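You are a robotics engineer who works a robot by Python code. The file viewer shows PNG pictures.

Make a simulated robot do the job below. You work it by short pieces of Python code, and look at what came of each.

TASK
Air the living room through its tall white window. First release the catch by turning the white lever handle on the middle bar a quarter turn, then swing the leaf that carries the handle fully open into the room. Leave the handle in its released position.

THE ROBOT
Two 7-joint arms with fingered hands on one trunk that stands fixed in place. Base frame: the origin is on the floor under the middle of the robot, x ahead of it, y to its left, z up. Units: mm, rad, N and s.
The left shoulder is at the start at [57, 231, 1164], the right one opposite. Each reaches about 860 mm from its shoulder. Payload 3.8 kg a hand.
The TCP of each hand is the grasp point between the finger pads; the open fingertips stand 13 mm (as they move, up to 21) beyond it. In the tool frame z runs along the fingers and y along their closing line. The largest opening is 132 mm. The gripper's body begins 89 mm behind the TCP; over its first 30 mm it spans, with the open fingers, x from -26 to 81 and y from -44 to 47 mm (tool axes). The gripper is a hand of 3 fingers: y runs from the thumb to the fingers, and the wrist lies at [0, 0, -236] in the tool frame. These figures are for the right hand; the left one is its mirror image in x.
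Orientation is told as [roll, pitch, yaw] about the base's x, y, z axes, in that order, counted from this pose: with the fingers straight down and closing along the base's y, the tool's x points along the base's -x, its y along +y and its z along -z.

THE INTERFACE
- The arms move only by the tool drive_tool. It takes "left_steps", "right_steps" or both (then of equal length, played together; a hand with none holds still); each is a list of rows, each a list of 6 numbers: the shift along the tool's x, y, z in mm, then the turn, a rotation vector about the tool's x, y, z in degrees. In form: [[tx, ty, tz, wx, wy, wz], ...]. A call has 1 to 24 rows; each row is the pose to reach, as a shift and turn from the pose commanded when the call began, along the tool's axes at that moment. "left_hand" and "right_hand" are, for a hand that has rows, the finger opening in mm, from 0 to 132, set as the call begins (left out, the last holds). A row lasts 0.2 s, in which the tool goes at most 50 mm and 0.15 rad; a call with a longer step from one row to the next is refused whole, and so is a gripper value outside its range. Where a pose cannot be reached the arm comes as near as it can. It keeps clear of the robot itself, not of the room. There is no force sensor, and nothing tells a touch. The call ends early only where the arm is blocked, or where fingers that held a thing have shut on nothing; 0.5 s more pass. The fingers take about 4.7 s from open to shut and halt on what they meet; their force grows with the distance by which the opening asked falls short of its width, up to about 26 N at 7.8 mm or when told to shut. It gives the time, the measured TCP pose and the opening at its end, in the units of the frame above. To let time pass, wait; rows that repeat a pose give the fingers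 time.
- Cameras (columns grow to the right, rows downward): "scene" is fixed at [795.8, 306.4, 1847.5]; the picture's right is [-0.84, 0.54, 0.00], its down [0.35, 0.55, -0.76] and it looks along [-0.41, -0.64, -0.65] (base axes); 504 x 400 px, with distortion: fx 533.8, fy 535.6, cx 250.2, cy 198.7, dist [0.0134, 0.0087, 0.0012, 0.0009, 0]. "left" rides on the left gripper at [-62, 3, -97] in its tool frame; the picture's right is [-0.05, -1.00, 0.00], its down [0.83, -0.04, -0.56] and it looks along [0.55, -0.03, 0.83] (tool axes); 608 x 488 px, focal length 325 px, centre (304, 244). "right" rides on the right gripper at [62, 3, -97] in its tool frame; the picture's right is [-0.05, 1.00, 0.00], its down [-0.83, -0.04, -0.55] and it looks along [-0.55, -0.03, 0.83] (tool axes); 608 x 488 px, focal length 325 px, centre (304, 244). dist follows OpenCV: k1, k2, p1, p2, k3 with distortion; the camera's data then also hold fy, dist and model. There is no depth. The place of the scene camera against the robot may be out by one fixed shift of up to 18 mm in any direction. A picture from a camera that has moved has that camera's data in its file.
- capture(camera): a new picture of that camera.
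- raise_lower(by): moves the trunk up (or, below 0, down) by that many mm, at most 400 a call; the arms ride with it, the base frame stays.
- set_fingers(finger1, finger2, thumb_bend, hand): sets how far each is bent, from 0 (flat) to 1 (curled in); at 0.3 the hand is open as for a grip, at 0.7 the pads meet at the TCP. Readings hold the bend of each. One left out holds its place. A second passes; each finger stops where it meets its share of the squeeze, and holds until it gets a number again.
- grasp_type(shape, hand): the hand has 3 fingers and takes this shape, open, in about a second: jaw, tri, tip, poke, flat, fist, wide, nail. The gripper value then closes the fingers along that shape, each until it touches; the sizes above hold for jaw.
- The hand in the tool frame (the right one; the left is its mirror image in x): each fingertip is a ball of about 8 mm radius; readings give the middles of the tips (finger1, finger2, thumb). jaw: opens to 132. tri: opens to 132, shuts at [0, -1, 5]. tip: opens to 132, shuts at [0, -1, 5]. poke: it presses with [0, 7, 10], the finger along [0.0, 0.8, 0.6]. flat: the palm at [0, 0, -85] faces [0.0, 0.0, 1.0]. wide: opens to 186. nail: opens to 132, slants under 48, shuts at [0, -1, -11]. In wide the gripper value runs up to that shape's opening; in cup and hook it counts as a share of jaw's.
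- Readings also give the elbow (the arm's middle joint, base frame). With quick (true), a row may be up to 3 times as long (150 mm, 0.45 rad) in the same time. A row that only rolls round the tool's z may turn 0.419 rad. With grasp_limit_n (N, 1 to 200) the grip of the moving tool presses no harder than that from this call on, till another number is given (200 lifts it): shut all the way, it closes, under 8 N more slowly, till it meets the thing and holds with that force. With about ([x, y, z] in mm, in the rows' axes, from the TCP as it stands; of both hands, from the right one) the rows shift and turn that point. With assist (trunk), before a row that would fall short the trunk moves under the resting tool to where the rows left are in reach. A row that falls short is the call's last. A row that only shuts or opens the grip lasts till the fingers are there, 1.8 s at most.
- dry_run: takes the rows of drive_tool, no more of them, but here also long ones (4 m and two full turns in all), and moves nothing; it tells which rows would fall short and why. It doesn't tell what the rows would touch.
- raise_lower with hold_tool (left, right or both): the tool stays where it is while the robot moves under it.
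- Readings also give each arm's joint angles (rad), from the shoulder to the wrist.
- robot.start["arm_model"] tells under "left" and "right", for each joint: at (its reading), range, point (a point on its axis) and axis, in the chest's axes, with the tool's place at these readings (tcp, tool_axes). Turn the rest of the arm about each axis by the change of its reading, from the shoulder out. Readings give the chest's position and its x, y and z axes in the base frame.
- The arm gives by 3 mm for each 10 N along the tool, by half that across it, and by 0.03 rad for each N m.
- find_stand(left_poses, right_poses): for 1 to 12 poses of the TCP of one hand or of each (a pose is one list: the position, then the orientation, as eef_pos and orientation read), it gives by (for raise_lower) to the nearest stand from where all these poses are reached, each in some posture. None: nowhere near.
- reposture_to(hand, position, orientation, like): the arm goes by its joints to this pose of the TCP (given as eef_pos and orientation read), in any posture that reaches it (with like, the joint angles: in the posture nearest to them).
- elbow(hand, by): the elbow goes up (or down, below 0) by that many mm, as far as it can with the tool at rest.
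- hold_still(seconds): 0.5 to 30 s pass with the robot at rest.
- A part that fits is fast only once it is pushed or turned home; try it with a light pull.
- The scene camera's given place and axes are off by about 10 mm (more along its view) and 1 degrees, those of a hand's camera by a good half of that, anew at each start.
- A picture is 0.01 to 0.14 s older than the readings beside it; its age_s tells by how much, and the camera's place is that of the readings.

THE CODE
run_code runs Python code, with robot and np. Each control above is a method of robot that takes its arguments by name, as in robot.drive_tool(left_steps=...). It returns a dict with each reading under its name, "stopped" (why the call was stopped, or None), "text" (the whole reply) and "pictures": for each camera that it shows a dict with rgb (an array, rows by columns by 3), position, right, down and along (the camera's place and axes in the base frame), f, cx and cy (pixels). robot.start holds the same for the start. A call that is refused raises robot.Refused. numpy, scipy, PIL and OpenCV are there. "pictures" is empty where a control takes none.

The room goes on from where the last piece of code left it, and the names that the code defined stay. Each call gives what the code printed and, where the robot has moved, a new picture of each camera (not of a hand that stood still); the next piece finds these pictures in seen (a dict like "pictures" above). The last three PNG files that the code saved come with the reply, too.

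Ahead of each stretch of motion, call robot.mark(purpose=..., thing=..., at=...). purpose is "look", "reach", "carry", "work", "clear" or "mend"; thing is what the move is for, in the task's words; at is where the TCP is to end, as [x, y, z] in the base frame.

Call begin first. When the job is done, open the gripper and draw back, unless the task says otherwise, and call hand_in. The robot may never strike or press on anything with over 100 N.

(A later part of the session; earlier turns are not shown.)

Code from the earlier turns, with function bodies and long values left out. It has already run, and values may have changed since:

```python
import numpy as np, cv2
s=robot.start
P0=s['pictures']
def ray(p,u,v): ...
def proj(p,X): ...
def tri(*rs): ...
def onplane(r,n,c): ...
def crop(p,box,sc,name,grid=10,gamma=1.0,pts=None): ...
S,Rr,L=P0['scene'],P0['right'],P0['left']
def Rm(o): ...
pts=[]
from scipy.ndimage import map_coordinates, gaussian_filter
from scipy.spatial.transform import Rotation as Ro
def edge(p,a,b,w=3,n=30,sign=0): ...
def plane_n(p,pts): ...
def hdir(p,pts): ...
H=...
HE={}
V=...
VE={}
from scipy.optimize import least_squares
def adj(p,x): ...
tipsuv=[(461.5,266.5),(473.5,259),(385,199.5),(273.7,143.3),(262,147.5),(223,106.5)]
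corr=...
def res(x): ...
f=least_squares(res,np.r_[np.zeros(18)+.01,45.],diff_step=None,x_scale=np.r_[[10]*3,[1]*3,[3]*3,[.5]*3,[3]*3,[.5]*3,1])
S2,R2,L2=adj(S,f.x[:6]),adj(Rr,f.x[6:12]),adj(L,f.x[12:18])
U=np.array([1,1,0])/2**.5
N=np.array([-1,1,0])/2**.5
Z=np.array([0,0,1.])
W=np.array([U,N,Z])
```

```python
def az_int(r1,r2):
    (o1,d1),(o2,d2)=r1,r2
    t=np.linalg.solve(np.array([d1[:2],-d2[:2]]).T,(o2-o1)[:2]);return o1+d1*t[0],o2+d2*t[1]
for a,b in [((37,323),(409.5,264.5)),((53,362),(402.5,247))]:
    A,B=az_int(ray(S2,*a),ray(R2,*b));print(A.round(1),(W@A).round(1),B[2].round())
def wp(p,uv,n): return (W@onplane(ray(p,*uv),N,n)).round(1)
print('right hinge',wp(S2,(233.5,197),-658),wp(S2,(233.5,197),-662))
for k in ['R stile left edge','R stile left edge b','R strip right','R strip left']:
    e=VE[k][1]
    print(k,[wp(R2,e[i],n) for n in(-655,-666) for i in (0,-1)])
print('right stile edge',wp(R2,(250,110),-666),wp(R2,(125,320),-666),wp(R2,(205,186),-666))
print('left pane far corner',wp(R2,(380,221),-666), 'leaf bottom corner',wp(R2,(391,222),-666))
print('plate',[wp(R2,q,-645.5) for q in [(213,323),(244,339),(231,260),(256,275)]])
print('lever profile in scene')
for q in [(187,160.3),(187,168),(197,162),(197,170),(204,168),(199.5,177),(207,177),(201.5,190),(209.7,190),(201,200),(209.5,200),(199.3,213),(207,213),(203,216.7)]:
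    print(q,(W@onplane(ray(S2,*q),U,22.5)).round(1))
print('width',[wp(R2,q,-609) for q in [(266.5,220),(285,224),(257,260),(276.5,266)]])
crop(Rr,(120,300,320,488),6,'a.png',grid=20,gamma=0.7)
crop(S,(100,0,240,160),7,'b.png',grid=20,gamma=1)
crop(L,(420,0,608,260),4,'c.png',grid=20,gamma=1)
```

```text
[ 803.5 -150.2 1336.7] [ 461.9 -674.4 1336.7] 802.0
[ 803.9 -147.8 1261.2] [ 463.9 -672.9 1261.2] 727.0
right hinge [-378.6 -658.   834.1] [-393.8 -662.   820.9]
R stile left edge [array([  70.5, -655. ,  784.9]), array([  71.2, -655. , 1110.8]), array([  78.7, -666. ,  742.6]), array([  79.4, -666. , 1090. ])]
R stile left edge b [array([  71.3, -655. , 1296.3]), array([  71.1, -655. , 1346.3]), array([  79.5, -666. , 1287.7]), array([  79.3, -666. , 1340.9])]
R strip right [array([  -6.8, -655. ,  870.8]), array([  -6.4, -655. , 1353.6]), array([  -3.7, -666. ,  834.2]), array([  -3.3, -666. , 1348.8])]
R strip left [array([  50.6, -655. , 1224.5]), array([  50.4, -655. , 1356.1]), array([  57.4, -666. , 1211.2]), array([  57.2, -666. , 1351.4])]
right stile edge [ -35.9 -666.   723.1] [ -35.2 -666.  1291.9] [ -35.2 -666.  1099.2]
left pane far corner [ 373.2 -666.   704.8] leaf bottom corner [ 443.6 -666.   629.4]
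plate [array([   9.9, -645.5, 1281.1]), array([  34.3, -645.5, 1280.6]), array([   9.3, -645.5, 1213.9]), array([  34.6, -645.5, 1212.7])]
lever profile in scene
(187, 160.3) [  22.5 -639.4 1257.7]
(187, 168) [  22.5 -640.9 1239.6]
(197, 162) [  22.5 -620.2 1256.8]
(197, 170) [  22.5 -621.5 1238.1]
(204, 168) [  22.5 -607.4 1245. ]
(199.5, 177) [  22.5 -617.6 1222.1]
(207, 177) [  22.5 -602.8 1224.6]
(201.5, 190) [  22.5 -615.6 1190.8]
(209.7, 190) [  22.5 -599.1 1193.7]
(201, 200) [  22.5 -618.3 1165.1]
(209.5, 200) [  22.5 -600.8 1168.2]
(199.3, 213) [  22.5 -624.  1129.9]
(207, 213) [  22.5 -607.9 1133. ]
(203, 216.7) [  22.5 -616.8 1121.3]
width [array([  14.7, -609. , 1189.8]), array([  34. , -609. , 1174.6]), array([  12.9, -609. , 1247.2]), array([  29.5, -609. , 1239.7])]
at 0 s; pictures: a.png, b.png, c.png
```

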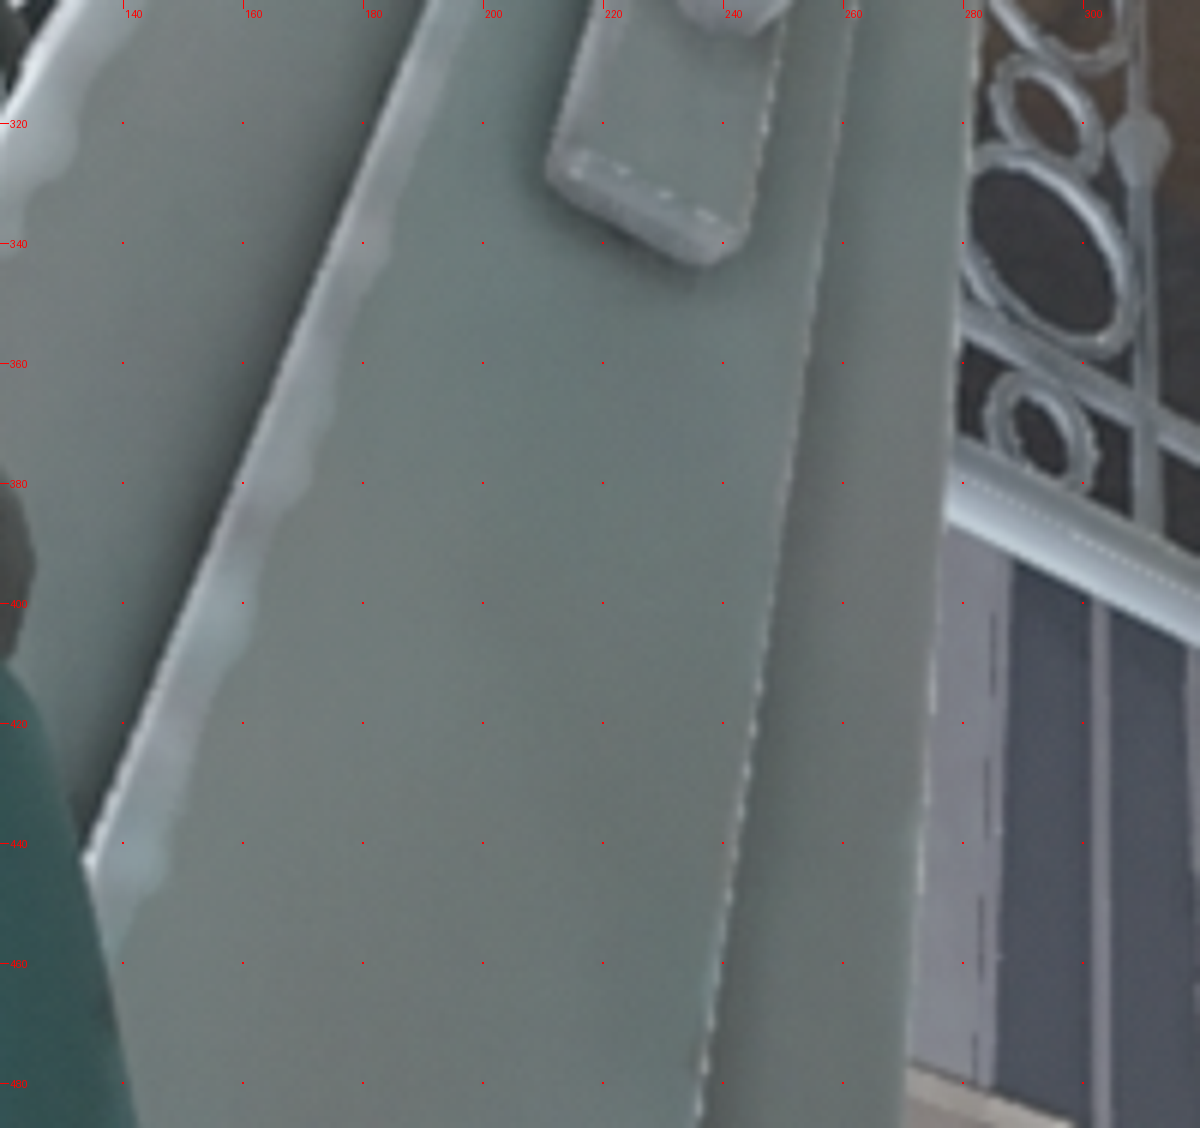

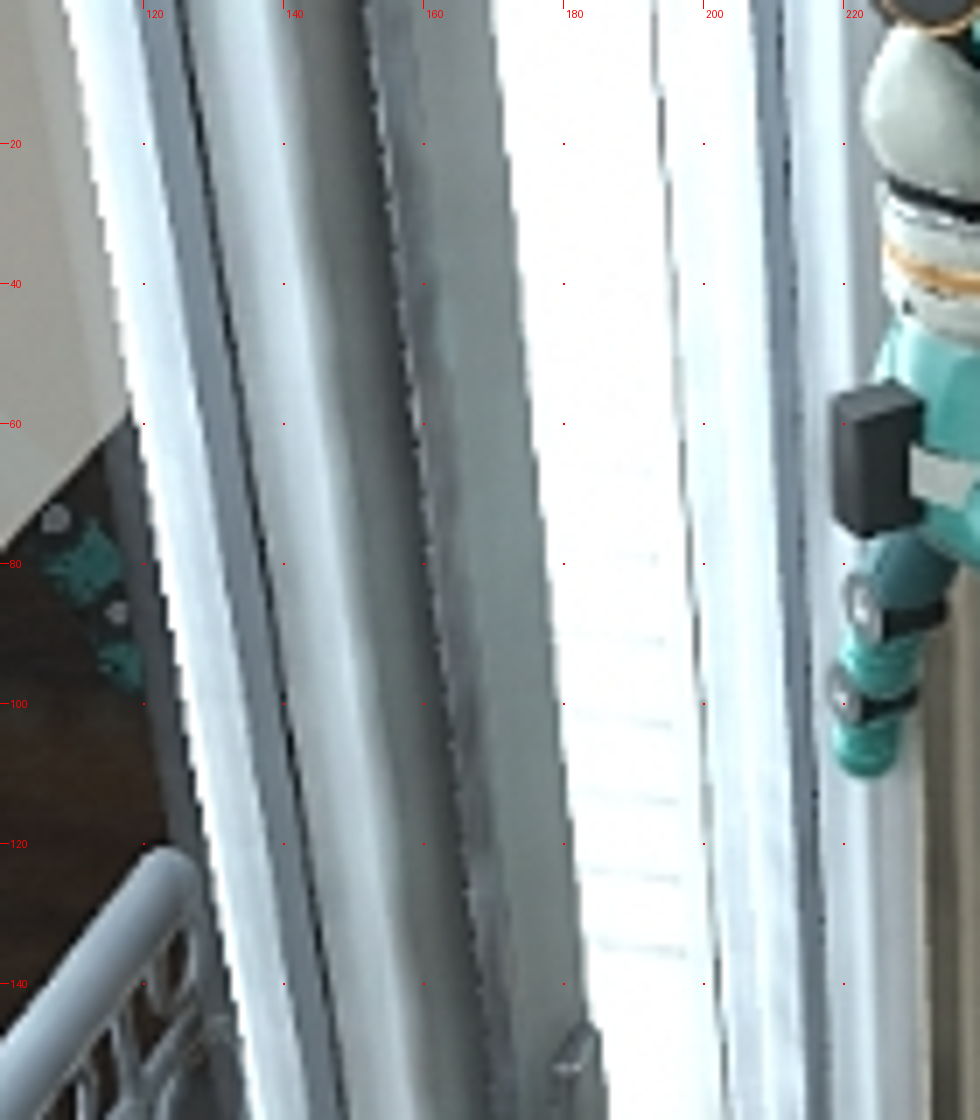

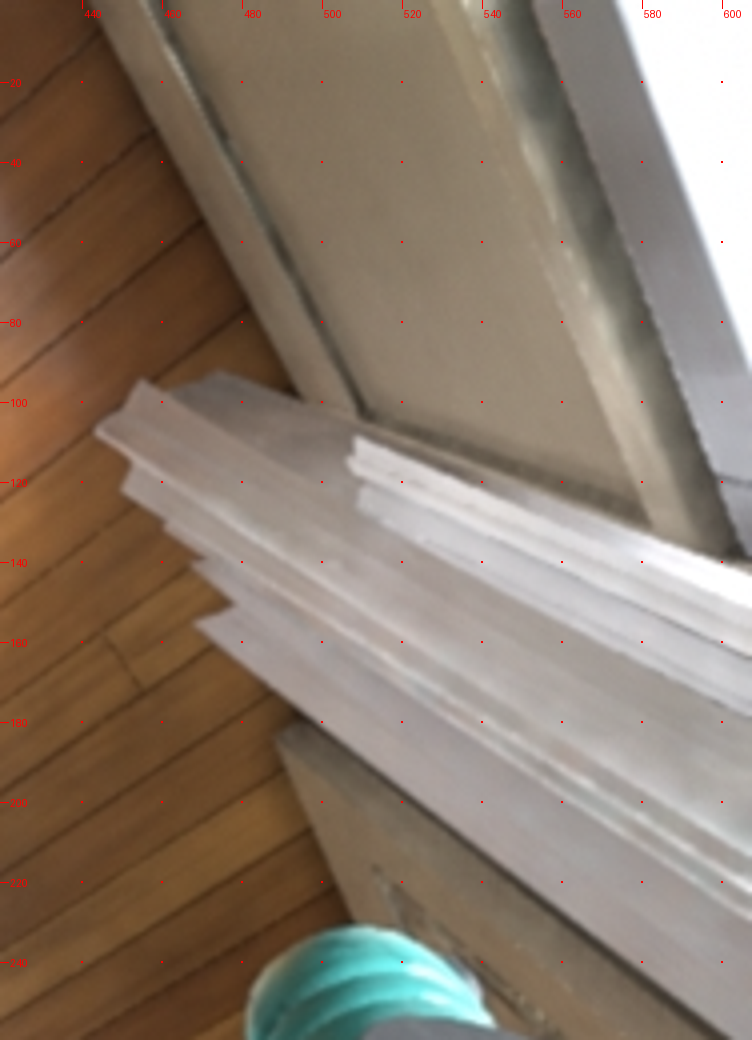

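```python
AM=s['arm_model']
def chest(st): return np.array(st['chest position'],float),np.array(st['chest axes']).T
def fk(h,q,ch):
    m=AM[h];R=np.eye(3);t=np.zeros(3);J=[];Ax=[]
    for i in range(7):
        p=np.array(m['point'][i]);a=np.array(m['axis'][i]);a=a/np.linalg.norm(a)
        J.append(R@p+t);Ax.append(R@a)
        Ri=Ro.from_rotvec(a*(q[i]-m['at'][i])).as_matrix()
        t=t+R@(p-Ri@p);R=R@Ri
    cp,cR=ch
    return cp+cR@(R@np.array(m['tcp'])+t),cR@R@np.array(m['tool_axes']).T,cp+np.array(J)@cR.T,np.array(Ax)@cR.T
ch0=chest(s)
for h in('left','right'):
    p,R,J,_=fk(h,s[h+'_joint angles'],ch0);print(p,R.round(2),J.round(0))
def ik(h,p,R,q0,ch,mid=0.0,margin=0.02):
    rg=np.array(AM[h]['range']);lo=rg[:,0]+margin;hi=rg[:,1]-margin;c=rg.mean(1);w=(rg[:,1]-rg[:,0])/2
    q0=np.clip(q0,lo+1e-4,hi-1e-4)
    def r(q):
        P,Q,_,_=fk(h,q,ch);return np.r_[P-p,300*Ro.from_matrix(Q@R.T).as_rotvec(),1.0*(q-q0),mid*((q-c)/w)**3]
    def jac(q):
        P,Q,J,A=fk(h,q,ch);return np.vstack([np.cross(A,P-J).T,300*A.T,np.eye(7),np.diag(mid*3*((q-c)/w)**2/w)])
    f=least_squares(r,q0,jac=jac,bounds=(lo,hi),max_nfev=40)
    return f.x,np.linalg.norm(f.fun[:3]),np.linalg.norm(f.fun[3:6])/300
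def rot(a,deg): return Ro.from_rotvec(np.array(a,float)*np.radians(deg)).as_matrix()
def w2b(u,n,z): return U*u+N*n+Z*z
AX=w2b(22.3,-609,1247.5);HG=w2b(460,-672,0)
Rg0=np.array([-Z,U,-N]).T
print(np.linalg.det(Rg0), rot(N,-90)@(-Z), U)
def pose(turn,op,Rg,r=65,dn=0):
    # turn>0: lever to +U ; op: leaf angle
    T=rot(N,-turn);O=rot(Z,-op)
    p=AX+T@(-Z*r+N*dn)
    return HG+O@(p-HG),O@T@Rg
def ori(R): return Ro.from_matrix(R@np.diag([-1,1,-1.])).as_euler('xyz')
sh=np.array([57,231,1164.])
for a in (0,15,30):
  for b in (0,15,30):
    Rg=rot(Z,-a)@rot(U,b)@Rg0
    print(a,b,(W@Rg[:,2]).round(2),[int(np.linalg.norm(p-236*R[:,2]-sh)) for p,R in [pose(t,o,Rg) for t,o in [(0,0),(45,0),(90,0),(90,45),(90,90),(90,100),(90,110),(90,120),(-90,0),(-90,90)]]])
```

```text
[ 302.5651  -25.3197 1332.839 ] [[-1. -0. -0.]
 [-0.  1. -0.]
 [ 0. -0. -1.]] [[  37.  174. 1131.]
 [  56.  231. 1164.]
 [ 116.  240. 1240.]
 [ 252.  230. 1422.]
 [ 281.  157. 1483.]
 [ 303.  -25. 1569.]
 [ 303.  -25. 1514.]]
[ 372.1687 -387.7635 1332.2226] [[-1. -0.  0.]
 [-0.  1.  0.]
 [-0.  0. -1.]] [[  37. -174. 1131.]
 [  55. -231. 1165.]
 [ 108. -202. 1240.]
 [ 240. -163. 1422.]
 [ 291. -224. 1482.]
 [ 372. -388. 1568.]
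 [ 372. -388. 1514.]]
0.9999999999999999 [ 0.7071  0.7071 -0.    ] [0.7071 0.7071 0.    ]
0 0 [ 0. -1.  0.] [528, 515, 516, 388, 702, 784, 864, 941, 560, 633]
0 15 [ 0.   -0.97 -0.26] [541, 540, 540, 333, 661, 751, 839, 923, 543, 656]
0 30 [ 0.   -0.87 -0.5 ] [574, 583, 583, 289, 611, 707, 802, 893, 549, 670]
15 0 [-0.26 -0.97  0.  ] [518, 518, 537, 407, 706, 786, 865, 940, 561, 620]
15 15 [-0.25 -0.93 -0.26] [532, 543, 560, 354, 664, 752, 839, 922, 544, 645]
15 30 [-0.22 -0.84 -0.5 ] [566, 586, 599, 311, 615, 709, 803, 893, 550, 660]
30 0 [-0.5  -0.87  0.  ] [531, 543, 576, 436, 702, 779, 855, 928, 583, 600]
30 15 [-0.48 -0.84 -0.26] [544, 566, 596, 386, 660, 745, 829, 910, 566, 626]
30 30 [-0.43 -0.75 -0.5 ] [577, 605, 630, 343, 611, 702, 793, 882, 569, 644]
at 0 s; pictures: none, as the robot has not moved
```

```python
def P6(p,R): return [float(v) for v in list(p)+list(ori(R))]
for b in (30,45):
    Rg=rot(U,b)@Rg0
    for t,o in [(0,0),(90,0),(90,45),(90,60),(90,90),(90,95),(90,100),(90,110)]:
        r=robot.find_stand(left_poses=[P6(*pose(t,o,Rg))]);print(b,t,o,r['text'][:200])
```

```text
30 0 0 by: 0.0
30 90 0 by: 0.0
30 90 45 by: 0.0
30 90 60 by: 0.0
30 90 90 by: None
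30 90 95 by: None
30 90 100 by: None
30 90 110 by: None
45 0 0 by: None
45 90 0 by: None
45 90 45 by: 0.0
45 90 60 by: 0.0
45 90 90 by: 0.0
45 90 95 by: None
45 90 100 by: None
45 90 110 by: None
at 0 s; pictures: scene
```

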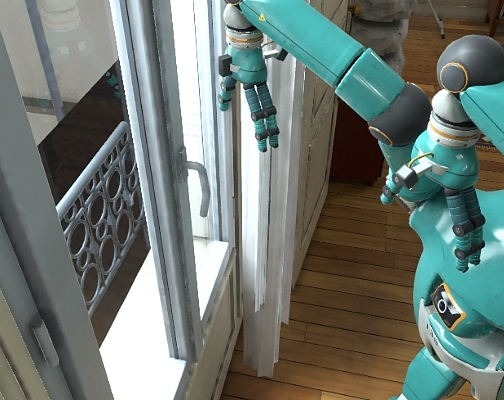

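```python
import time
rng=np.random.default_rng(0)
def ik_all(h,p,R,ch,n=12):
    rg=np.array(AM[h]['range']);out=[]
    for i in range(n):
        q,e,er=ik(h,p,R,rng.uniform(rg[:,0],rg[:,1]),ch,mid=2)
        if e<1.5 and er<.01: out.append(q)
    return out
t0=time.time()
for q in ik_all('left',*pose(0,0,rot(U,20)@Rg0),ch0): print(q.round(2),fk('left',q,ch0)[2][3].round())
print(time.time()-t0)
from scipy.spatial.transform import Slerp
def track(h,poses,q,ch,mid=1.0,verbose=False):
    out=[]
    for p,R in poses:
        q,e,er=ik(h,p,R,q,ch,mid=mid);out.append((q,e,er))
        if verbose: print(p.round(),q.round(2),round(e,1),round(er,3),'elbow',fk(h,q,ch)[2][3].round())
    return out
def interp(A,B,n):
    sl=Slerp([0,1],Ro.from_matrix([A[1],B[1]]));return [(A[0]+(B[0]-A[0])*k,sl(k).as_matrix()) for k in np.linspace(0,1,n+1)[1:]]
L0=(np.array(s['left_eef_pos']),Rm(s['left_orientation']));qL0=np.array(s['left_joint angles'])
R0=(np.array(s['right_eef_pos']),Rm(s['right_orientation']));qR0=np.array(s['right_joint angles'])
Rg=rot(U,20)@Rg0
o=track('left',interp(L0,pose(0,0,Rg),10)+[pose(t,0,Rg) for t in range(15,91,15)]+[pose(90,t,Rg) for t in range(5,96,5)],qL0,ch0,verbose=True)
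```

```text
[ 2.29 -0.07 -1.17  1.16  0.69 -1.03  2.81] [ 310.   39. 1231.]
[ 2.09 -0.19 -0.88  1.15 -2.7   1.16 -0.57] [ 310.   25. 1169.]
[ 2.18 -0.12 -1.02  1.15 -2.58  1.11 -0.45] [ 313.   33. 1199.]
[ 2.31 -0.06 -1.2   1.16 -2.43  1.01 -0.31] [ 309.   40. 1238.]
[ 2.29 -0.07 -1.16  1.16 -2.46  1.04 -0.34] [ 310.   39. 1230.]
[ 2.43 -0.02 -1.35  1.16 -2.31  0.93 -0.19] [ 298.   41. 1269.]
[ 2.84 -0.04 -1.89  1.16  1.2  -0.54 -2.98] [ 219.   20. 1348.]
0.1989130973815918
[ 317.  -64. 1317.] [ 2.77  0.62 -1.27  1.28 -0.83  1.89 -0.17] 0.0 0.0 elbow [ 254.  215. 1420.]
[ 332. -103. 1302.] [ 2.75  0.56 -1.25  1.31 -0.96  1.78 -0.2 ] 0.0 0.0 elbow [ 259.  198. 1415.]
[ 346. -142. 1287.] [ 2.72  0.51 -1.22  1.34 -1.1   1.67 -0.21] 0.0 0.0 elbow [ 266.  181. 1405.]
[ 360. -181. 1272.] [ 2.69  0.44 -1.2   1.37 -1.26  1.58 -0.22] 0.0 0.0 elbow [ 274.  163. 1393.]
[ 375. -220. 1257.] [ 2.65  0.38 -1.19  1.39 -1.43  1.48 -0.22] 0.0 0.0 elbow [ 283.  144. 1378.]
[ 389. -259. 1242.] [ 2.6   0.31 -1.19  1.4  -1.6   1.39 -0.22] 0.0 0.0 elbow [ 291.  125. 1361.]
[ 403. -298. 1227.] [ 2.56  0.23 -1.21  1.38 -1.78  1.29 -0.22] 0.0 0.0 elbow [ 297.  105. 1341.]
[ 418. -337. 1212.] [ 2.52  0.16 -1.25  1.35 -1.96  1.18 -0.21] 0.0 0.0 elbow [ 300.   85. 1320.]
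[ 432. -376. 1197.] [ 2.48  0.08 -1.31  1.28 -2.13  1.06 -0.2 ] 0.0 0.0 elbow [ 300.   64. 1298.]
[ 446. -415. 1182.] [ 2.45 -0.02 -1.38  1.16 -2.29  0.91 -0.17] 0.0 0.0 elbow [ 295.   41. 1275.]
[ 458. -403. 1185.] [ 2.5  -0.02 -1.44  1.15 -2.27  0.96 -0.36] 0.0 0.0 elbow [ 286.   37. 1286.]
[ 469. -392. 1191.] [ 2.54 -0.03 -1.49  1.15 -2.28  1.01 -0.54] 0.0 0.0 elbow [ 279.   34. 1293.]
[ 479. -382. 1202.] [ 2.57 -0.04 -1.53  1.14 -2.31  1.06 -0.73] 0.0 0.0 elbow [ 272.   31. 1299.]
[ 486. -375. 1215.] [ 2.6  -0.04 -1.57  1.14 -2.36  1.1  -0.91] 0.0 0.0 elbow [ 266.   27. 1303.]
[ 491. -370. 1231.] [ 2.62 -0.05 -1.61  1.14 -2.41  1.13 -1.09] 0.0 0.0 elbow [ 261.   25. 1307.]
[ 492. -369. 1248.] [ 2.65 -0.06 -1.64  1.14 -2.48  1.15 -1.26] 0.0 0.0 elbow [ 256.   23. 1310.]
[ 474. -341. 1248.] [ 2.61  0.1  -1.6   1.42 -2.58  1.19 -1.21] 0.0 0.0 elbow [ 281.   65. 1328.]
[ 459. -312. 1248.] [ 2.56  0.24 -1.56  1.64 -2.67  1.2  -1.19] 0.0 0.0 elbow [ 303.  107. 1335.]
[ 446. -282. 1248.] [ 2.49  0.38 -1.52  1.83 -2.75  1.19 -1.21] 0.0 0.0 elbow [ 323.  151. 1331.]
[ 436. -250. 1247.] [ 2.4   0.51 -1.45  1.99 -2.81  1.15 -1.27] 0.0 0.0 elbow [ 342.  199. 1316.]
[ 429. -218. 1248.] [ 2.13  0.6  -1.21  2.11 -2.84  1.12 -1.54] 0.1 0.0 elbow [ 373.  246. 1248.]
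[ 424. -186. 1248.] [ 2.    0.71 -1.12  2.2  -2.81  1.   -1.64] 0.0 0.0 elbow [ 374.  293. 1221.]
[ 422. -153. 1248.] [ 1.87  0.82 -1.    2.26 -2.72  0.85 -1.79] 0.0 0.0 elbow [ 368.  339. 1191.]
[ 424. -120. 1248.] [ 1.76  0.94 -0.9   2.28 -2.57  0.66 -1.95] 0.0 0.0 elbow [ 351.  383. 1172.]
[ 428.  -87. 1248.] [ 1.72  1.1  -0.9   2.26 -2.38  0.42 -2.1 ] 0.0 0.0 elbow [ 324.  425. 1179.]
[ 435.  -55. 1248.] [ 1.89  1.3  -1.17  2.21 -2.23  0.07 -2.17] 0.0 0.0 elbow [ 285.  458. 1227.]
[ 444.  -23. 1248.] [ 2.14  1.4  -1.55  2.13 -2.4  -0.28 -1.97] 0.0 0.0 elbow [ 254.  468. 1269.]
[ 457.    7. 1248.] [ 2.22  1.43 -1.71  2.   -2.54 -0.53 -1.85] 0.0 0.0 elbow [ 245.  471. 1279.]
[ 472.   37. 1248.] [ 2.24  1.41 -1.78  1.85 -2.62 -0.77 -1.78] 0.0 0.0 elbow [ 248.  468. 1279.]
[ 489.   65. 1247.] [ 2.23  1.37 -1.82  1.66 -2.66 -1.01 -1.74] 0.0 0.0 elbow [ 259.  460. 1278.]
[ 509.   91. 1248.] [ 2.2   1.3  -1.85  1.45 -2.68 -1.24 -1.71] 0.0 0.0 elbow [ 278.  444. 1274.]
[ 531.  115. 1247.] [ 2.16  1.18 -1.87  1.18 -2.67 -1.49 -1.67] 0.0 0.0 elbow [ 304.  420. 1265.]
[ 555.  138. 1247.] [ 2.1   1.02 -1.87  0.8  -2.64 -1.77 -1.61] 0.0 0.0 elbow [ 338.  379. 1245.]
[ 581.  158. 1248.] [ 1.96  0.84 -1.54  0.4  -2.84 -1.99 -1.45] 13.7 0.037 elbow [ 366.  337. 1206.]
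[ 609.  176. 1248.] [ 1.95  0.86 -1.52  0.42 -2.84 -1.99 -1.46] 45.2 0.124 elbow [ 364.  344. 1202.]
at 0 s; pictures: none, as the robot has not moved
```

```python
for a,b in [((272,376),(443.5,107)),((257.5,376),(455,94.5)),((289,323),(468.5,156)),((255,311),(508.5,109)),((244,363),(475,92.5))]:
    X,e=tri(ray(S2,*a),ray(L2,*b));print(X.round(),(W@X).round(),round(e[0],1))
def segd(a,b,c,d):
    A=a+np.linspace(0,1,25)[:,None]*(b-a);C=c+np.linspace(0,1,25)[:,None]*(d-c)
    return np.linalg.norm(A[:,None]-C[None],axis=2).min()
def caps(h,q,ch):
    p,R,J,_=fk(h,q,ch);sx=1 if h=='right' else -1
    return [(J[1],J[3],58),(J[3],J[5],55),(J[5],p-R[:,2]*110,50),(p+R@[0,35,-85],p+R@[0,74,5],26),(p+R@[0,-35,-85],p+R@[0,-74,5],15),(p+R@[65,0,-105],p+R@[-65,0,-105],25)]
def clear(qL,qR,ch):
    return min((round(segd(a,b,c,d)-r-r2),i,j) for i,(a,b,r) in enumerate(caps('left',qL,ch)) for j,(c,d,r2) in enumerate(caps('right',qR,ch)))
for pr,yaw,tilt in [([250,-480,1400],30,10),([240,-470,1420],30,15),([260,-480,1420],20,20),([220,-450,1420],30,10)]:
    RP=(np.array(pr,float),rot(Z,yaw)@rot([0,1,0],-tilt)@R0[1])
    oR=track('right',interp(R0,RP,8),qR0,ch0);q,e,er=oR[-1]
    print(pr,(W@RP[0]).round(),q.round(2),round(e,1),round(er,3),fk('right',q,ch0)[2][[3,5]].round(),min(clear(x[0],q,ch0) for x in o[5:22]))
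```

```text
[ 117. -618.  -26.] [-354. -519.  -26.] 3.3
[ 168. -645.  -17.] [-338. -575.  -17.] 5.1
[ -84. -787.  -25.] [-616. -497.  -25.] 6.4
[ 200. -614.  437.] [-293. -576.  437.] 3.4
[ 178. -729.  -27.] [-390. -641.  -27.] 6.1
[250, -480, 1400] [-163. -516. 1400.] [ 2.95  0.47  1.39  1.33  0.71  1.99 -0.47] 34.8 0.103 [[ 208. -219. 1451.]
 [ 215. -478. 1599.]] (-33, 1, 0)
[240, -470, 1420] [-163. -502. 1420.] [ 2.95  0.44  1.33  1.4   0.76  1.99 -0.5 ] 52.3 0.156 [[ 206. -208. 1451.]
 [ 193. -468. 1598.]] (-39, 1, 0)
[260, -480, 1420] [-156. -523. 1420.] [ 2.95  0.47  1.33  1.38  0.89  1.99 -0.28] 45.8 0.139 [[ 206. -218. 1451.]
 [ 193. -478. 1598.]] (-33, 1, 0)
[220, -450, 1420] [-163. -474. 1420.] [ 2.95  0.38  1.3   1.44  0.66  1.99 -0.56] 49.5 0.145 [[ 206. -188. 1449.]
 [ 188. -443. 1604.]] (-48, 1, 0)
at 0 s; pictures: none, as the robot has not moved
```

```python
def rows(cur,poses):
    p0,Q0=cur
    return [[float(v) for v in np.r_[Q0.T@(p-p0),np.degrees(Ro.from_matrix(Q0.T@R).as_rotvec())]] for p,R in poses]
for pr,yaw,tilt in [([290,-400,950],20,80),([290,-420,850],20,60),([270,-450,1000],20,30),([250,-450,700],0,20)]:
    RP=(np.array(pr,float),rot(Z,yaw)@rot([0,1,0],-tilt)@R0[1])
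    print(pr,yaw,tilt)
    ps=interp(R0,RP,8)
    oR=track('right',ps,qR0,ch0,verbose=True)
    r=robot.dry_run(right_steps=rows(R0,interp(R0,RP,16)));print(r['text'],[k for k in r])
```

```text
[290, -400, 950] 20 80
[ 362. -389. 1284.] [2.83 0.17 1.65 1.62 0.87 1.86 0.23] 0.0 0.0 elbow [ 243. -130. 1408.]
[ 352. -391. 1237.] [ 2.79  0.13  1.59  1.92  1.03  1.77 -0.01] 0.0 0.0 elbow [ 252. -116. 1395.]
[ 341. -392. 1189.] [ 2.75  0.14  1.58  2.18  1.19  1.73 -0.28] 0.0 0.0 elbow [ 264. -123. 1388.]
[ 331. -394. 1141.] [ 2.72  0.25  1.62  2.39  1.34  1.71 -0.59] 0.0 0.0 elbow [ 275. -156. 1391.]
[ 321. -395. 1093.] [ 2.95  0.53  1.82  2.49  1.42  1.45 -0.91] 5.9 0.015 elbow [ 218. -239. 1445.]
[ 311. -397. 1046.] [ 2.95  0.91  1.89  2.49  1.49  1.46 -1.31] 12.9 0.034 elbow [ 201. -358. 1425.]
[ 300. -398.  998.] [ 2.76  1.24  2.04  2.49  1.53  1.6  -1.7 ] 0.0 0.0 elbow [ 199. -450. 1355.]
[ 290. -400.  950.] [ 2.69  1.62  2.21  2.32  1.42  1.55 -1.89] 0.0 0.0 elbow [ 139. -523. 1278.]
right hand would fall short: row 10, 11, 12, 13, 14, 15, 16 (row 10: joint 1, 4 at its end (1 is at the shoulder); short by 6.0 mm and 0.017 rad; another posture of the arm reaches the last pose; with assist the robot looks for a place from which the rows are in reach)
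right fingertips at the last pose, as now bent (base frame): [[268.0, -330.0, 937.0], [272.0, -329.0, 961.0], [320.0, -470.0, 949.0]] ['stopped', 'text', 'right hand would fall short', 'right fingertips at the last pose, as now bent (base frame)', 'pictures']
[290, -420, 850] 20 60
[ 362. -392. 1272.] [2.81 0.17 1.67 1.63 0.85 1.84 0.22] 0.0 0.0 elbow [ 250. -129. 1403.]
[ 352. -396. 1212.] [ 2.74  0.12  1.63  1.93  1.    1.73 -0.02] 0.0 0.0 elbow [ 265. -116. 1383.]
[ 341. -400. 1151.] [ 2.67  0.13  1.64  2.17  1.17  1.66 -0.29] 0.0 0.0 elbow [ 283. -123. 1369.]
[ 331. -404. 1091.] [ 2.61  0.23  1.72  2.37  1.35  1.62 -0.6 ] 0.0 0.0 elbow [ 302. -155. 1362.]
[ 321. -408. 1031.] [ 2.6   0.44  1.88  2.49  1.53  1.54 -0.94] 0.1 0.0 elbow [ 308. -222. 1368.]
[ 311. -412.  971.] [ 2.95  0.97  2.08  2.49  1.61  1.07 -1.35] 1.8 0.005 elbow [ 201. -372. 1417.]
[ 300. -416.  910.] [ 2.69  1.27  2.23  2.42  1.68  1.23 -1.69] 0.0 0.0 elbow [ 210. -457. 1339.]
[ 290. -420.  850.] [ 2.65  1.69  2.37  2.23  1.56  1.11 -1.87] 0.0 0.0 elbow [ 131. -531. 1262.]
every row is in reach
right fingertips at the last pose, as now bent (base frame): [[263.0, -352.0, 837.0], [275.0, -348.0, 858.0], [319.0, -490.0, 848.0]] ['stopped', 'text', 'every row is in reach', 'right fingertips at the last pose, as now bent (base frame)', 'pictures']
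[270, -450, 1000] 20 30
[ 359. -395. 1291.] [2.82 0.21 1.68 1.51 0.79 1.89 0.26] 0.0 0.0 elbow [ 248. -141. 1409.]
[ 347. -403. 1249.] [2.77 0.17 1.63 1.73 0.87 1.81 0.07] 0.0 0.0 elbow [ 260. -130. 1394.]
[ 334. -411. 1208.] [ 2.71  0.16  1.6   1.91  0.95  1.74 -0.12] 0.0 0.0 elbow [ 273. -129. 1382.]
[ 321. -419. 1166.] [ 2.66  0.18  1.6   2.07  1.03  1.68 -0.31] 0.0 0.0 elbow [ 286. -138. 1372.]
[ 308. -427. 1125.] [ 2.62  0.23  1.62  2.2   1.12  1.63 -0.52] 0.0 0.0 elbow [ 299. -156. 1365.]
[ 296. -434. 1083.] [ 2.57  0.32  1.67  2.3   1.22  1.59 -0.73] 0.0 0.0 elbow [ 311. -187. 1360.]
[ 283. -442. 1042.] [ 2.53  0.45  1.74  2.37  1.32  1.55 -0.96] 0.0 0.0 elbow [ 319. -230. 1354.]
[ 270. -450. 1000.] [ 2.49  0.61  1.84  2.4   1.42  1.52 -1.18] 0.0 0.0 elbow [ 320. -283. 1346.]
every row is in reach
right fingertips at the last pose, as now bent (base frame): [[238.0, -384.0, 990.0], [257.0, -377.0, 1002.0], [298.0, -521.0, 997.0]] ['stopped', 'text', 'every row is in reach', 'right fingertips at the last pose, as now bent (base frame)', 'pictures']
[250, -450, 700] 0 20
[ 357. -395. 1253.] [2.77 0.15 1.68 1.65 0.81 1.82 0.24] 0.0 0.0 elbow [ 261. -126. 1392.]
[ 342. -403. 1174.] [2.65 0.09 1.67 1.94 0.93 1.67 0.05] 0.0 0.0 elbow [ 286. -111. 1358.]
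[ 326. -411. 1095.] [ 2.53  0.07  1.71  2.18  1.11  1.55 -0.14] 0.0 0.0 elbow [ 312. -112. 1325.]
[ 311. -419. 1016.] [ 2.41  0.11  1.82  2.35  1.34  1.45 -0.36] 0.0 0.0 elbow [ 338. -131. 1292.]
[ 296. -427.  937.] [ 2.26  0.19  2.    2.45  1.64  1.39 -0.58] 0.0 0.0 elbow [ 365. -166. 1250.]
[ 281. -434.  858.] [ 2.08  0.28  2.22  2.47  1.96  1.41 -0.79] 0.0 0.0 elbow [ 384. -208. 1191.]
[ 265. -442.  779.] [ 1.85  0.33  2.43  2.39  2.24  1.47 -0.91] 0.0 0.0 elbow [ 386. -242. 1116.]
[ 250. -450.  700.] [ 1.58  0.26  2.55  2.24  2.51  1.56 -0.88] 0.0 0.0 elbow [ 363. -247. 1023.]
every row is in reach
right fingertips at the last pose, as now bent (base frame): [[240.0, -377.0, 691.0], [263.0, -377.0, 699.0], [252.0, -526.0, 696.0]] ['stopped', 'text', 'every row is in reach', 'right fingertips at the last pose, as now bent (base frame)', 'pictures']
at 0 s; pictures: scene
```

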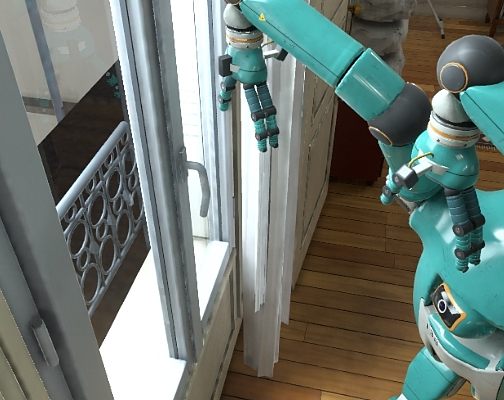

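```python
Rg=rot(U,20)@Rg0
lp=[pose(t,0,Rg,72) for t in range(0,91,30)]+[pose(90,t,Rg,72) for t in range(5,46,5)]
oL=track('left',lp,o[9][0],ch0)
CUR=np.array([w2b(-285,-660,0),w2b(-285,-570,0),w2b(-335,-510,0),w2b(-600,-490,0)])[:,:2]
def env(h,q,ch):
    sw=[];cu=[];wi=[]
    for a,b,r in caps(h,q,ch):
        A=a+np.linspace(0,1,12)[:,None]*(b-a)
        sw.append(np.linalg.norm(A[:,:2]-HG[:2],axis=1).min()-470-r)
        wi.append((A@N).min()+655-r)
        cu.append(min(segd(a[:2],b[:2],CUR[i],CUR[i+1]) for i in range(3))-r)
    return round(min(sw)),round(min(cu)),round(min(wi))
print('now',env('right',qR0,ch0),min(clear(x[0],qR0,ch0) for x in oL))
for (u_,n_,z_) in [(-170,-520,1330),(-190,-490,1330),(-200,-480,1290),(-170,-520,1360),(-200,-480,1250),(-190,-500,1350)]:
  for yaw,tilt in [(0,0),(25,0),(25,10)]:
    RP=(w2b(u_,n_,z_),rot(Z,yaw)@rot([0,1,0],-tilt)@R0[1])
    q,e,er=track('right',interp(R0,RP,8),qR0,ch0)[-1]
    print((u_,n_,z_),yaw,tilt,q.round(2),round(e,1),fk('right',q,ch0)[2][3].round(),'sweep,curtain,window',env('right',q,ch0),min(clear(x[0],q,ch0) for x in oL))
```

```text
now (-61, 207, 47) (3, 1, 0)
(-170, -520, 1330) 0 0 [ 2.82  0.47  1.38  1.39  0.65  1.97 -0.06] 0.0 [ 244. -223. 1428.] sweep,curtain,window (33, 48, 64) (12, 1, 0)
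(-170, -520, 1330) 25 0 [ 2.83  0.47  1.39  1.39  0.64  1.97 -0.49] 0.0 [ 242. -222. 1429.] sweep,curtain,window (35, 62, 50) (14, 1, 0)
(-170, -520, 1330) 25 10 [ 2.89  0.51  1.38  1.43  0.72  1.99 -0.48] 0.0 [ 222. -232. 1442.] sweep,curtain,window (56, 44, 50) (30, 1, 0)
(-190, -490, 1330) 0 0 [ 2.82  0.46  1.29  1.48  0.61  1.97 -0.18] 0.0 [ 242. -217. 1429.] sweep,curtain,window (34, 36, 94) (13, 1, 0)
(-190, -490, 1330) 25 0 [ 2.83  0.45  1.3   1.48  0.6   1.96 -0.61] 0.0 [ 240. -216. 1431.] sweep,curtain,window (37, 56, 80) (15, 1, 0)
(-190, -490, 1330) 25 10 [ 2.91  0.49  1.31  1.5   0.67  1.99 -0.59] 0.0 [ 216. -226. 1446.] sweep,curtain,window (61, 48, 80) (34, 1, 0)
(-200, -480, 1290) 0 0 [ 2.75  0.43  1.27  1.66  0.63  1.87 -0.29] 0.0 [ 260. -211. 1415.] sweep,curtain,window (16, 34, 104) (-3, 1, 0)
(-200, -480, 1290) 25 0 [ 2.76  0.43  1.28  1.66  0.62  1.87 -0.72] 0.0 [ 257. -209. 1417.] sweep,curtain,window (18, 48, 90) (-1, 1, 0)
(-200, -480, 1290) 25 10 [ 2.83  0.48  1.26  1.68  0.69  1.91 -0.73] 0.0 [ 238. -224. 1432.] sweep,curtain,window (40, 47, 90) (18, 1, 0)
(-170, -520, 1360) 0 0 [2.95 0.49 1.48 1.27 0.55 1.99 0.08] 1.8 [ 210. -228. 1450.] sweep,curtain,window (68, 48, 65) (39, 1, 0)
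(-170, -520, 1360) 25 0 [ 2.95  0.49  1.48  1.27  0.55  1.99 -0.35] 1.9 [ 210. -228. 1450.] sweep,curtain,window (68, 63, 50) (39, 1, 0)
(-170, -520, 1360) 25 10 [ 2.95  0.5   1.41  1.36  0.7   1.99 -0.41] 10.5 [ 208. -230. 1451.] sweep,curtain,window (70, 51, 49) (40, 1, 0)
(-200, -480, 1250) 0 0 [ 2.69  0.41  1.29  1.8   0.67  1.79 -0.35] 0.0 [ 277. -206. 1400.] sweep,curtain,window (-2, 34, 104) (-20, 1, 0)
(-200, -480, 1250) 25 0 [ 2.7   0.4   1.31  1.8   0.66  1.78 -0.77] 0.0 [ 274. -205. 1402.] sweep,curtain,window (1, 48, 90) (-17, 1, 0)
(-200, -480, 1250) 25 10 [ 2.77  0.47  1.29  1.82  0.72  1.83 -0.8 ] 0.0 [ 255. -222. 1420.] sweep,curtain,window (22, 47, 90) (3, 1, 0)
(-190, -500, 1350) 0 0 [ 2.9   0.49  1.36  1.36  0.57  1.99 -0.07] 0.0 [ 221. -225. 1443.] sweep,curtain,window (57, 31, 84) (30, 1, 0)
(-190, -500, 1350) 25 0 [ 2.9   0.49  1.36  1.36  0.57  1.99 -0.5 ] 0.0 [ 220. -225. 1443.] sweep,curtain,window (57, 55, 70) (31, 1, 0)
(-190, -500, 1350) 25 10 [ 2.95  0.51  1.34  1.43  0.66  1.99 -0.52] 6.5 [ 206. -230. 1452.] sweep,curtain,window (72, 46, 70) (41, 1, 0)
at 0 s; pictures: none, as the robot has not moved
```

```python
def maxang(Rg,r,h='left'):
    best=None;q=o[28][0].copy()
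    for th in np.arange(65,125,1.):
        for k in range(3): q,e,er=ik(h,*pose(90,th,Rg,r),q,ch0,margin=0.01)
        if e<1 and er<.005: best=(th,q.round(2))
        elif best: break
    return best
for r_ in (55,75):
  for a in (0,25):
    for b in (0,20,35,45,55,65):
        print(r_,a,b,maxang(rot(Z,-a)@rot(U,b)@Rg0,r_))
```

```text
55 0 0 (np.float64(80.0), array([ 2.  ,  0.87, -1.56,  0.63, -2.83, -2.  , -1.49]))
55 0 20 (np.float64(88.0), array([ 2.02,  0.89, -1.76,  0.48, -2.68, -1.97, -1.52]))
55 0 35 (np.float64(94.0), array([ 1.97,  0.81, -1.64,  0.2 , -2.76, -2.  , -1.44]))
55 0 45 (np.float64(97.0), array([ 2.06,  0.93, -2.05,  0.45, -2.46, -1.83, -1.56]))
55 0 55 (np.float64(101.0), array([ 1.95,  0.91, -1.58,  0.32, -2.85, -1.77, -1.45]))
55 0 65 (np.float64(104.0), array([ 1.95,  1.03, -1.6 ,  0.52, -2.85, -1.56, -1.49]))
55 25 0 (np.float64(78.0), array([ 2.35,  0.87, -2.11,  0.7 , -2.84, -1.96, -1.67]))
55 25 20 (np.float64(87.0), array([ 2.29,  0.9 , -2.16,  0.56, -2.78, -1.93, -1.76]))
55 25 35 (np.float64(93.0), array([ 2.25,  0.93, -2.18,  0.49, -2.72, -1.86, -1.82]))
55 25 45 (np.float64(97.0), array([ 2.2 ,  0.93, -2.18,  0.43, -2.67, -1.81, -1.84]))
55 25 55 (np.float64(68.0), array([ 2.58,  1.61, -1.85,  2.26, -1.54,  0.21, -2.99]))
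55 25 65 (np.float64(105.0), array([ 2.07,  0.87, -2.13,  0.19, -2.55, -1.75, -1.84]))
75 0 0 (np.float64(79.0), array([ 1.99,  0.8 , -1.52,  0.53, -2.85, -2.  , -1.47]))
75 0 20 (np.float64(87.0), array([ 2.02,  0.84, -1.76,  0.43, -2.67, -1.95, -1.5 ]))
75 0 35 (np.float64(93.0), array([ 1.99,  0.82, -1.76,  0.29, -2.67, -1.92, -1.47]))
75 0 45 (np.float64(96.0), array([ 1.96,  0.96, -1.58,  0.52, -2.85, -1.7 , -1.48]))
75 0 55 (np.float64(100.0), array([ 1.96,  0.96, -1.59,  0.47, -2.85, -1.64, -1.48]))
75 0 65 (np.float64(104.0), array([ 1.96,  0.95, -1.6 ,  0.43, -2.85, -1.57, -1.47]))
75 25 0 (np.float64(77.0), array([ 2.32,  0.8 , -2.08,  0.6 , -2.84, -1.97, -1.63]))
75 25 20 (np.float64(86.0), array([ 2.27,  0.86, -2.12,  0.5 , -2.79, -1.91, -1.73]))
75 25 35 (np.float64(92.0), array([ 2.25,  0.91, -2.14,  0.5 , -2.75, -1.8 , -1.79]))
75 25 45 (np.float64(96.0), array([ 2.22,  0.93, -2.13,  0.49, -2.71, -1.73, -1.83]))
75 25 55 (np.float64(100.0), array([ 2.21,  0.93, -2.23,  0.47, -2.57, -1.67, -1.89]))
75 25 65 (np.float64(104.0), array([ 2.17,  0.93, -2.25,  0.45, -2.49, -1.6 , -1.92]))
at 0 s; pictures: none, as the robot has not moved
```

```python
def sm(x): x=np.clip(x,0,1);return x*x*(3-2*x)
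def trap(x,a=0.15):
    x=np.clip(x,0,1);v=1/(1-a)
    return np.where(x<a,v*x*x/(2*a),np.where(x>1-a,1-v*(1-x)**2/(2*a),v*(x-a/2)))
B0=15;RG=72
Rg=rot(U,B0)@Rg0
G=pose(0,0,Rg,RG,-3)
PRE=(G[0]-60*Rg[:,2],Rg)
RP=(w2b(-185,-500,1352),rot(Z,25)@rot([0,1,0],-2)@R0[1])
print('angle',Ro.from_matrix(L0[1].T@Rg).magnitude())
n=24
slL=Slerp([0,1],Ro.from_matrix([L0[1],Rg]));slR=Slerp([0,1],Ro.from_matrix([R0[1],RP[1]]))
c1=np.array([345,-110,1215.]);c2=PRE[0]+np.array([-35,120,5.])
def bez(a,b,c,d,t): return (1-t)**3*a+3*(1-t)**2*t*b+3*(1-t)*t*t*c+t**3*d
LP=[];RPs=[]
for i in range(1,n+1):
    t=float(trap(i/n));LP.append((bez(L0[0],c1,c2,PRE[0],t),slL(t).as_matrix()))
    k=float(trap(i/12,.25));RPs.append((R0[0]+(RP[0]-R0[0])*k,slR(k).as_matrix()))
a=track('left',LP,qL0,ch0);b=track('right',RPs,qR0,ch0)
for i in range(n): print(i,LP[i][0].round(),a[i][0].round(2),round(a[i][1],1),round(b[i][1],1),fk('left',a[i][0],ch0)[2][5].round(),clear(a[i][0],b[i][0],ch0),env('right',b[i][0],ch0))
print(robot.dry_run(left_steps=rows(L0,LP),right_steps=rows(R0,RPs))['text'])
def bof(th): return B0+(50-B0)*float(sm((th-50)/45))
seq=LP[3::4]+[G]+[pose(t,0,Rg,RG,-3) for t in(30,60,90)]+[pose(90,t,rot(U,bof(t))@Rg0,RG,-3) for t in (8,16,24,32,40,48,56,64,72,80,86,90,94,97)]
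print(len(seq))
print(robot.dry_run(left_steps=rows(L0,seq),right_steps=rows(R0,RPs[3::4]+[RP]*18))['text'])
```

```text
angle 1.4956395420168285
0 [ 304.  -27. 1329.] [ 2.78  0.67 -1.29  1.26 -0.72  1.99 -0.13] 0.0 0.0 [ 302.  -26. 1566.] (47, 2, 0) (-58, 204, 48)
1 [ 306.  -32. 1322.] [ 2.78  0.68 -1.29  1.29 -0.74  1.95 -0.13] 0.0 0.0 [ 298.  -29. 1559.] (44, 2, 0) (-49, 196, 51)
2 [ 310.  -42. 1311.] [ 2.76  0.68 -1.28  1.35 -0.78  1.9  -0.13] 0.0 0.0 [ 293.  -33. 1547.] (40, 2, 0) (-33, 182, 53)
3 [ 316.  -55. 1297.] [ 2.74  0.68 -1.26  1.41 -0.85  1.83 -0.13] 0.0 0.0 [ 285.  -40. 1531.] (35, 2, 0) (-14, 165, 55)
4 [ 322.  -69. 1284.] [ 2.71  0.67 -1.23  1.47 -0.92  1.77 -0.12] 0.0 0.0 [ 277.  -48. 1515.] (30, 2, 0) (5, 149, 57)
5 [ 327.  -85. 1271.] [ 2.69  0.65 -1.21  1.52 -1.    1.71 -0.1 ] 0.0 0.0 [ 270.  -56. 1499.] (26, 2, 0) (24, 132, 59)
6 [ 333. -101. 1260.] [ 2.66  0.63 -1.19  1.57 -1.08  1.66 -0.09] 0.0 0.0 [ 262.  -64. 1483.] (23, 2, 0) (43, 116, 61)
7 [ 338. -117. 1250.] [ 2.64  0.6  -1.18  1.61 -1.16  1.61 -0.07] 0.0 0.0 [ 256.  -72. 1467.] (21, 1, 0) (54, 100, 64)
8 [ 343. -134. 1241.] [ 2.62  0.58 -1.17  1.64 -1.25  1.57 -0.06] 0.0 0.0 [ 249.  -81. 1451.] (18, 1, 0) (58, 84, 66)
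9 [ 348. -152. 1233.] [ 2.6   0.55 -1.16  1.66 -1.34  1.53 -0.04] 0.0 0.0 [ 244.  -90. 1436.] (17, 1, 0) (62, 71, 68)
10 [ 353. -169. 1226.] [ 2.58  0.51 -1.16  1.68 -1.43  1.5  -0.03] 0.0 0.0 [ 239.  -99. 1420.] (15, 1, 0) (65, 63, 70)
11 [ 358. -187. 1219.] [ 2.56  0.48 -1.16  1.7  -1.52  1.47 -0.02] 0.0 0.0 [ 235. -109. 1405.] (10, 1, 0) (66, 60, 70)
12 [ 363. -206. 1214.] [ 2.55  0.44 -1.16  1.71 -1.62  1.44 -0.01] 0.0 0.0 [ 231. -119. 1390.] (3, 1, 0) (66, 60, 70)
13 [ 368. -224. 1209.] [ 2.53  0.4  -1.17  1.71 -1.72  1.41 -0.  ] 0.0 0.0 [ 229. -128. 1375.] (-4, 1, 0) (66, 60, 70)
14 [ 372. -243. 1205.] [ 2.51  0.37 -1.19  1.71 -1.81  1.38  0.  ] 0.0 0.0 [ 227. -139. 1359.] (-9, 1, 0) (66, 60, 70)
15 [ 377. -262. 1202.] [ 2.5   0.33 -1.2   1.7  -1.91  1.35  0.01] 0.0 0.0 [ 226. -149. 1344.] (-13, 1, 0) (66, 60, 70)
16 [ 382. -281. 1199.] [ 2.49  0.29 -1.22  1.68 -2.    1.31  0.01] 0.0 0.0 [ 227. -159. 1329.] (-15, 1, 0) (66, 60, 70)
17 [ 387. -299. 1197.] [ 2.47  0.26 -1.24  1.66 -2.1   1.28  0.01] 0.0 0.0 [ 228. -170. 1314.] (-15, 1, 0) (66, 60, 70)
18 [ 392. -318. 1195.] [ 2.46  0.22 -1.27  1.64 -2.19  1.23  0.01] 0.0 0.0 [ 231. -180. 1299.] (-12, 1, 0) (66, 60, 70)
19 [ 396. -336. 1193.] [ 2.45  0.19 -1.3   1.6  -2.28  1.19  0.02] 0.0 0.0 [ 234. -191. 1284.] (-7, 1, 0) (66, 60, 70)
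20 [ 401. -354. 1192.] [ 2.45  0.15 -1.33  1.57 -2.37  1.14  0.03] 0.0 0.0 [ 239. -201. 1270.] (1, 1, 0) (66, 60, 70)
21 [ 405. -366. 1191.] [ 2.44  0.13 -1.35  1.53 -2.43  1.1   0.04] 0.0 0.0 [ 243. -209. 1260.] (8, 1, 0) (66, 60, 70)
22 [ 407. -374. 1191.] [ 2.44  0.11 -1.36  1.51 -2.47  1.08  0.05] 0.0 0.0 [ 245. -213. 1254.] (12, 1, 0) (66, 60, 70)
23 [ 408. -376. 1191.] [ 2.44  0.11 -1.37  1.51 -2.48  1.07  0.05] 0.0 0.0 [ 246. -215. 1252.] (14, 1, 0) (66, 60, 70)
every row is in reach
left fingertips at the last pose, as now bent (base frame): [[465.0, -329.0, 1202.0], [461.0, -325.0, 1179.0], [357.0, -432.0, 1191.0]]
right fingertips at the last pose, as now bent (base frame): [[181.0, -423.0, 1347.0], [203.0, -413.0, 1347.0], [255.0, -553.0, 1348.0]]
24
left hand would fall short: row 24 (row 24: joint 1, 3, 5 at its end (1 is at the shoulder); short by 15.0 mm and 5.061 rad; another posture of the arm reaches the last pose; with assist the robot looks for a place from which the rows are in reach)
left fingertips at the last pose, as now bent (base frame): [[611.0, 170.0, 1322.0], [635.0, 170.0, 1322.0], [622.0, 171.0, 1173.0]]
right fingertips at the last pose, as now bent (base frame): [[181.0, -423.0, 1347.0], [203.0, -413.0, 1347.0], [255.0, -553.0, 1348.0]]
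at 0 s; pictures: scene
```

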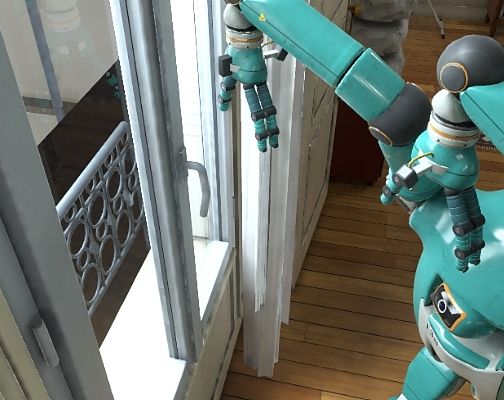

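```python
PRE=(G[0]-55*Rg[:,2],Rg)
n=18
c1=np.array([385,-90,1235.]);c2=PRE[0]+np.array([45,100,-5.])
LP=[];RPs=[]
for i in range(1,n+1):
    t=float(trap(i/n,.2));LP.append((bez(L0[0],c1,c2,PRE[0],t),slL(t).as_matrix()))
    k=float(trap(i/10,.25));RPs.append((R0[0]+(RP[0]-R0[0])*k,slR(k).as_matrix()))
a=track('left',LP,qL0,ch0);b=track('right',RPs,qR0,ch0)
for i in range(n):
    p,R=LP[i];tips=[p+R@np.array(t) for t in s['left_fingertips']]
    print(i,LP[i][0].round(),fk('left',a[i][0],ch0)[2][5].round(),clear(a[i][0],b[i][0],ch0),'tip n',round(min(t@N for t in tips)))
print(robot.dry_run(left_steps=rows(L0,LP),right_steps=rows(R0,RPs))['text'])
```

```text
0 [ 305.  -27. 1329.] [ 302.  -26. 1565.] (47, 2, 0) tip n -288
1 [ 312.  -33. 1321.] [ 301.  -28. 1557.] (47, 2, 0) tip n -296
2 [ 324.  -45. 1308.] [ 299.  -33. 1542.] (46, 2, 0) tip n -311
3 [ 339.  -63. 1291.] [ 296.  -42. 1522.] (44, 2, 0) tip n -332
4 [ 355.  -85. 1274.] [ 293.  -53. 1500.] (40, 2, 0) tip n -356
5 [ 369. -108. 1259.] [ 290.  -66. 1478.] (35, 1, 0) tip n -379
6 [ 383. -134. 1246.] [ 287.  -80. 1455.] (28, 1, 0) tip n -404
7 [ 394. -161. 1233.] [ 284.  -95. 1432.] (25, 1, 0) tip n -428
8 [ 405. -189. 1223.] [ 281. -111. 1408.] (23, 1, 0) tip n -451
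9 [ 413. -218. 1213.] [ 278. -127. 1385.] (20, 1, 0) tip n -473
10 [ 419. -246. 1206.] [ 275. -143. 1362.] (15, 1, 0) tip n -494
11 [ 423. -274. 1199.] [ 271. -159. 1339.] (12, 1, 0) tip n -513
12 [ 425. -302. 1194.] [ 267. -175. 1316.] (12, 1, 0) tip n -530
13 [ 424. -328. 1191.] [ 263. -190. 1295.] (13, 1, 0) tip n -544
14 [ 420. -351. 1190.] [ 258. -203. 1275.] (15, 1, 0) tip n -554
15 [ 416. -367. 1189.] [ 253. -212. 1261.] (16, 1, 0) tip n -560
16 [ 412. -376. 1190.] [ 251. -216. 1253.] (17, 1, 0) tip n -565
17 [ 411. -379. 1190.] [ 250. -218. 1251.] (17, 1, 0) tip n -567
every row is in reach
left fingertips at the last pose, as now bent (base frame): [[469.0, -333.0, 1201.0], [464.0, -328.0, 1177.0], [361.0, -435.0, 1190.0]]
right fingertips at the last pose, as now bent (base frame): [[181.0, -423.0, 1347.0], [203.0, -413.0, 1347.0], [255.0, -553.0, 1348.0]]
at 0 s; pictures: scene
```

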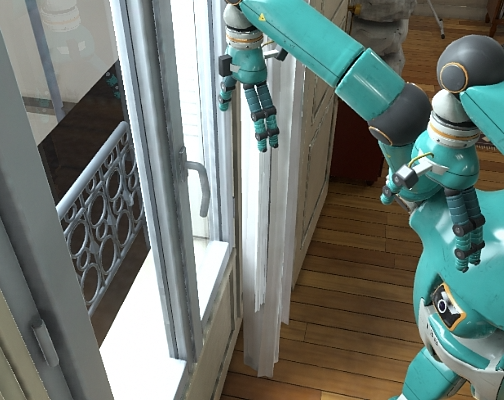

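```python
CMD={'left':L0,'right':R0};LOG=[]
def go(left=None,right=None,**kw):
    a={}
    if left is not None:a['left_steps']=rows(CMD['left'],left)
    if right is not None:a['right_steps']=rows(CMD['right'],right)
    r=robot.drive_tool(**a,**kw);LOG.append(r)
    for h,ps in(('left',left),('right',right)):
        if ps is None: continue
        m=(np.array(r[h+'_eef_pos']),Rm(r[h+'_orientation']))
        print(h,'dev(tool)',(ps[-1][1].T@(m[0]-ps[-1][0])).round(1),'deg',np.degrees(Ro.from_matrix(ps[-1][1].T@m[1]).as_rotvec()).round(2))
        CMD[h]=ps[-1] if r['stopped'] is None else m
    print(r['stopped']);print(r['text']);return r
robot.mark(purpose='reach',thing='white lever handle',at=[float(v) for v in G[0]])
r=go(LP,RPs,left_hand=60)
```

```text
left dev(tool) [-0.4 -0.4 -1.1] deg [-0.02 -0.06 -0.02]
right dev(tool) [-0.5 -0.9 -0.2] deg [0.11 0.05 0.08]
None
clock: 4.1
left_eef_pos: [410.0, -379.0, 1190.4]
left_orientation: [-0.001, -1.31, -0.784]
left_gripper_width: 59.4
left_shape: jaw
left_bend: [0.52, 0.52, 0.52]
left_fingertips: [[-11.6, 38.3, 6.7], [12.1, 38.0, 5.6], [0.5, -39.2, 3.9]]
left_joint angles: [2.62, 0.115, -1.559, 1.487, -2.386, 0.93, 0.234]
left_elbow: [278.8, 68.5, 1331.7]
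right_eef_pos: [223.6, -485.0, 1352.2]
right_orientation: [-0.002, -0.036, 0.437]
right_gripper_width: 132.0
right_shape: jaw
right_bend: [0.3, 0.3, 0.3]
right_fingertips: [[12.0, 73.5, 5.4], [-12.5, 73.7, 4.9], [0.2, -74.8, 4.4]]
right_joint angles: [2.96, 0.476, 1.424, 1.356, 0.546, 1.972, -0.438]
right_elbow: [205.5, -220.9, 1453.2]
left joints allow a turn about the tool's z of: [3.491, -3.491]
right joints allow a turn about the tool's z of: [3.491, -2.443]
trunk travel left (down, up): [-433.0, 49.0]
chest position: [18.3, 0.2, 1137.2]
chest axes: [[0.9477, 0.0, -0.3192], [0.0, 1.0, 0.0], [0.3192, 0.0, 0.9477]]
at 4 s; pictures: scene, right, left
```

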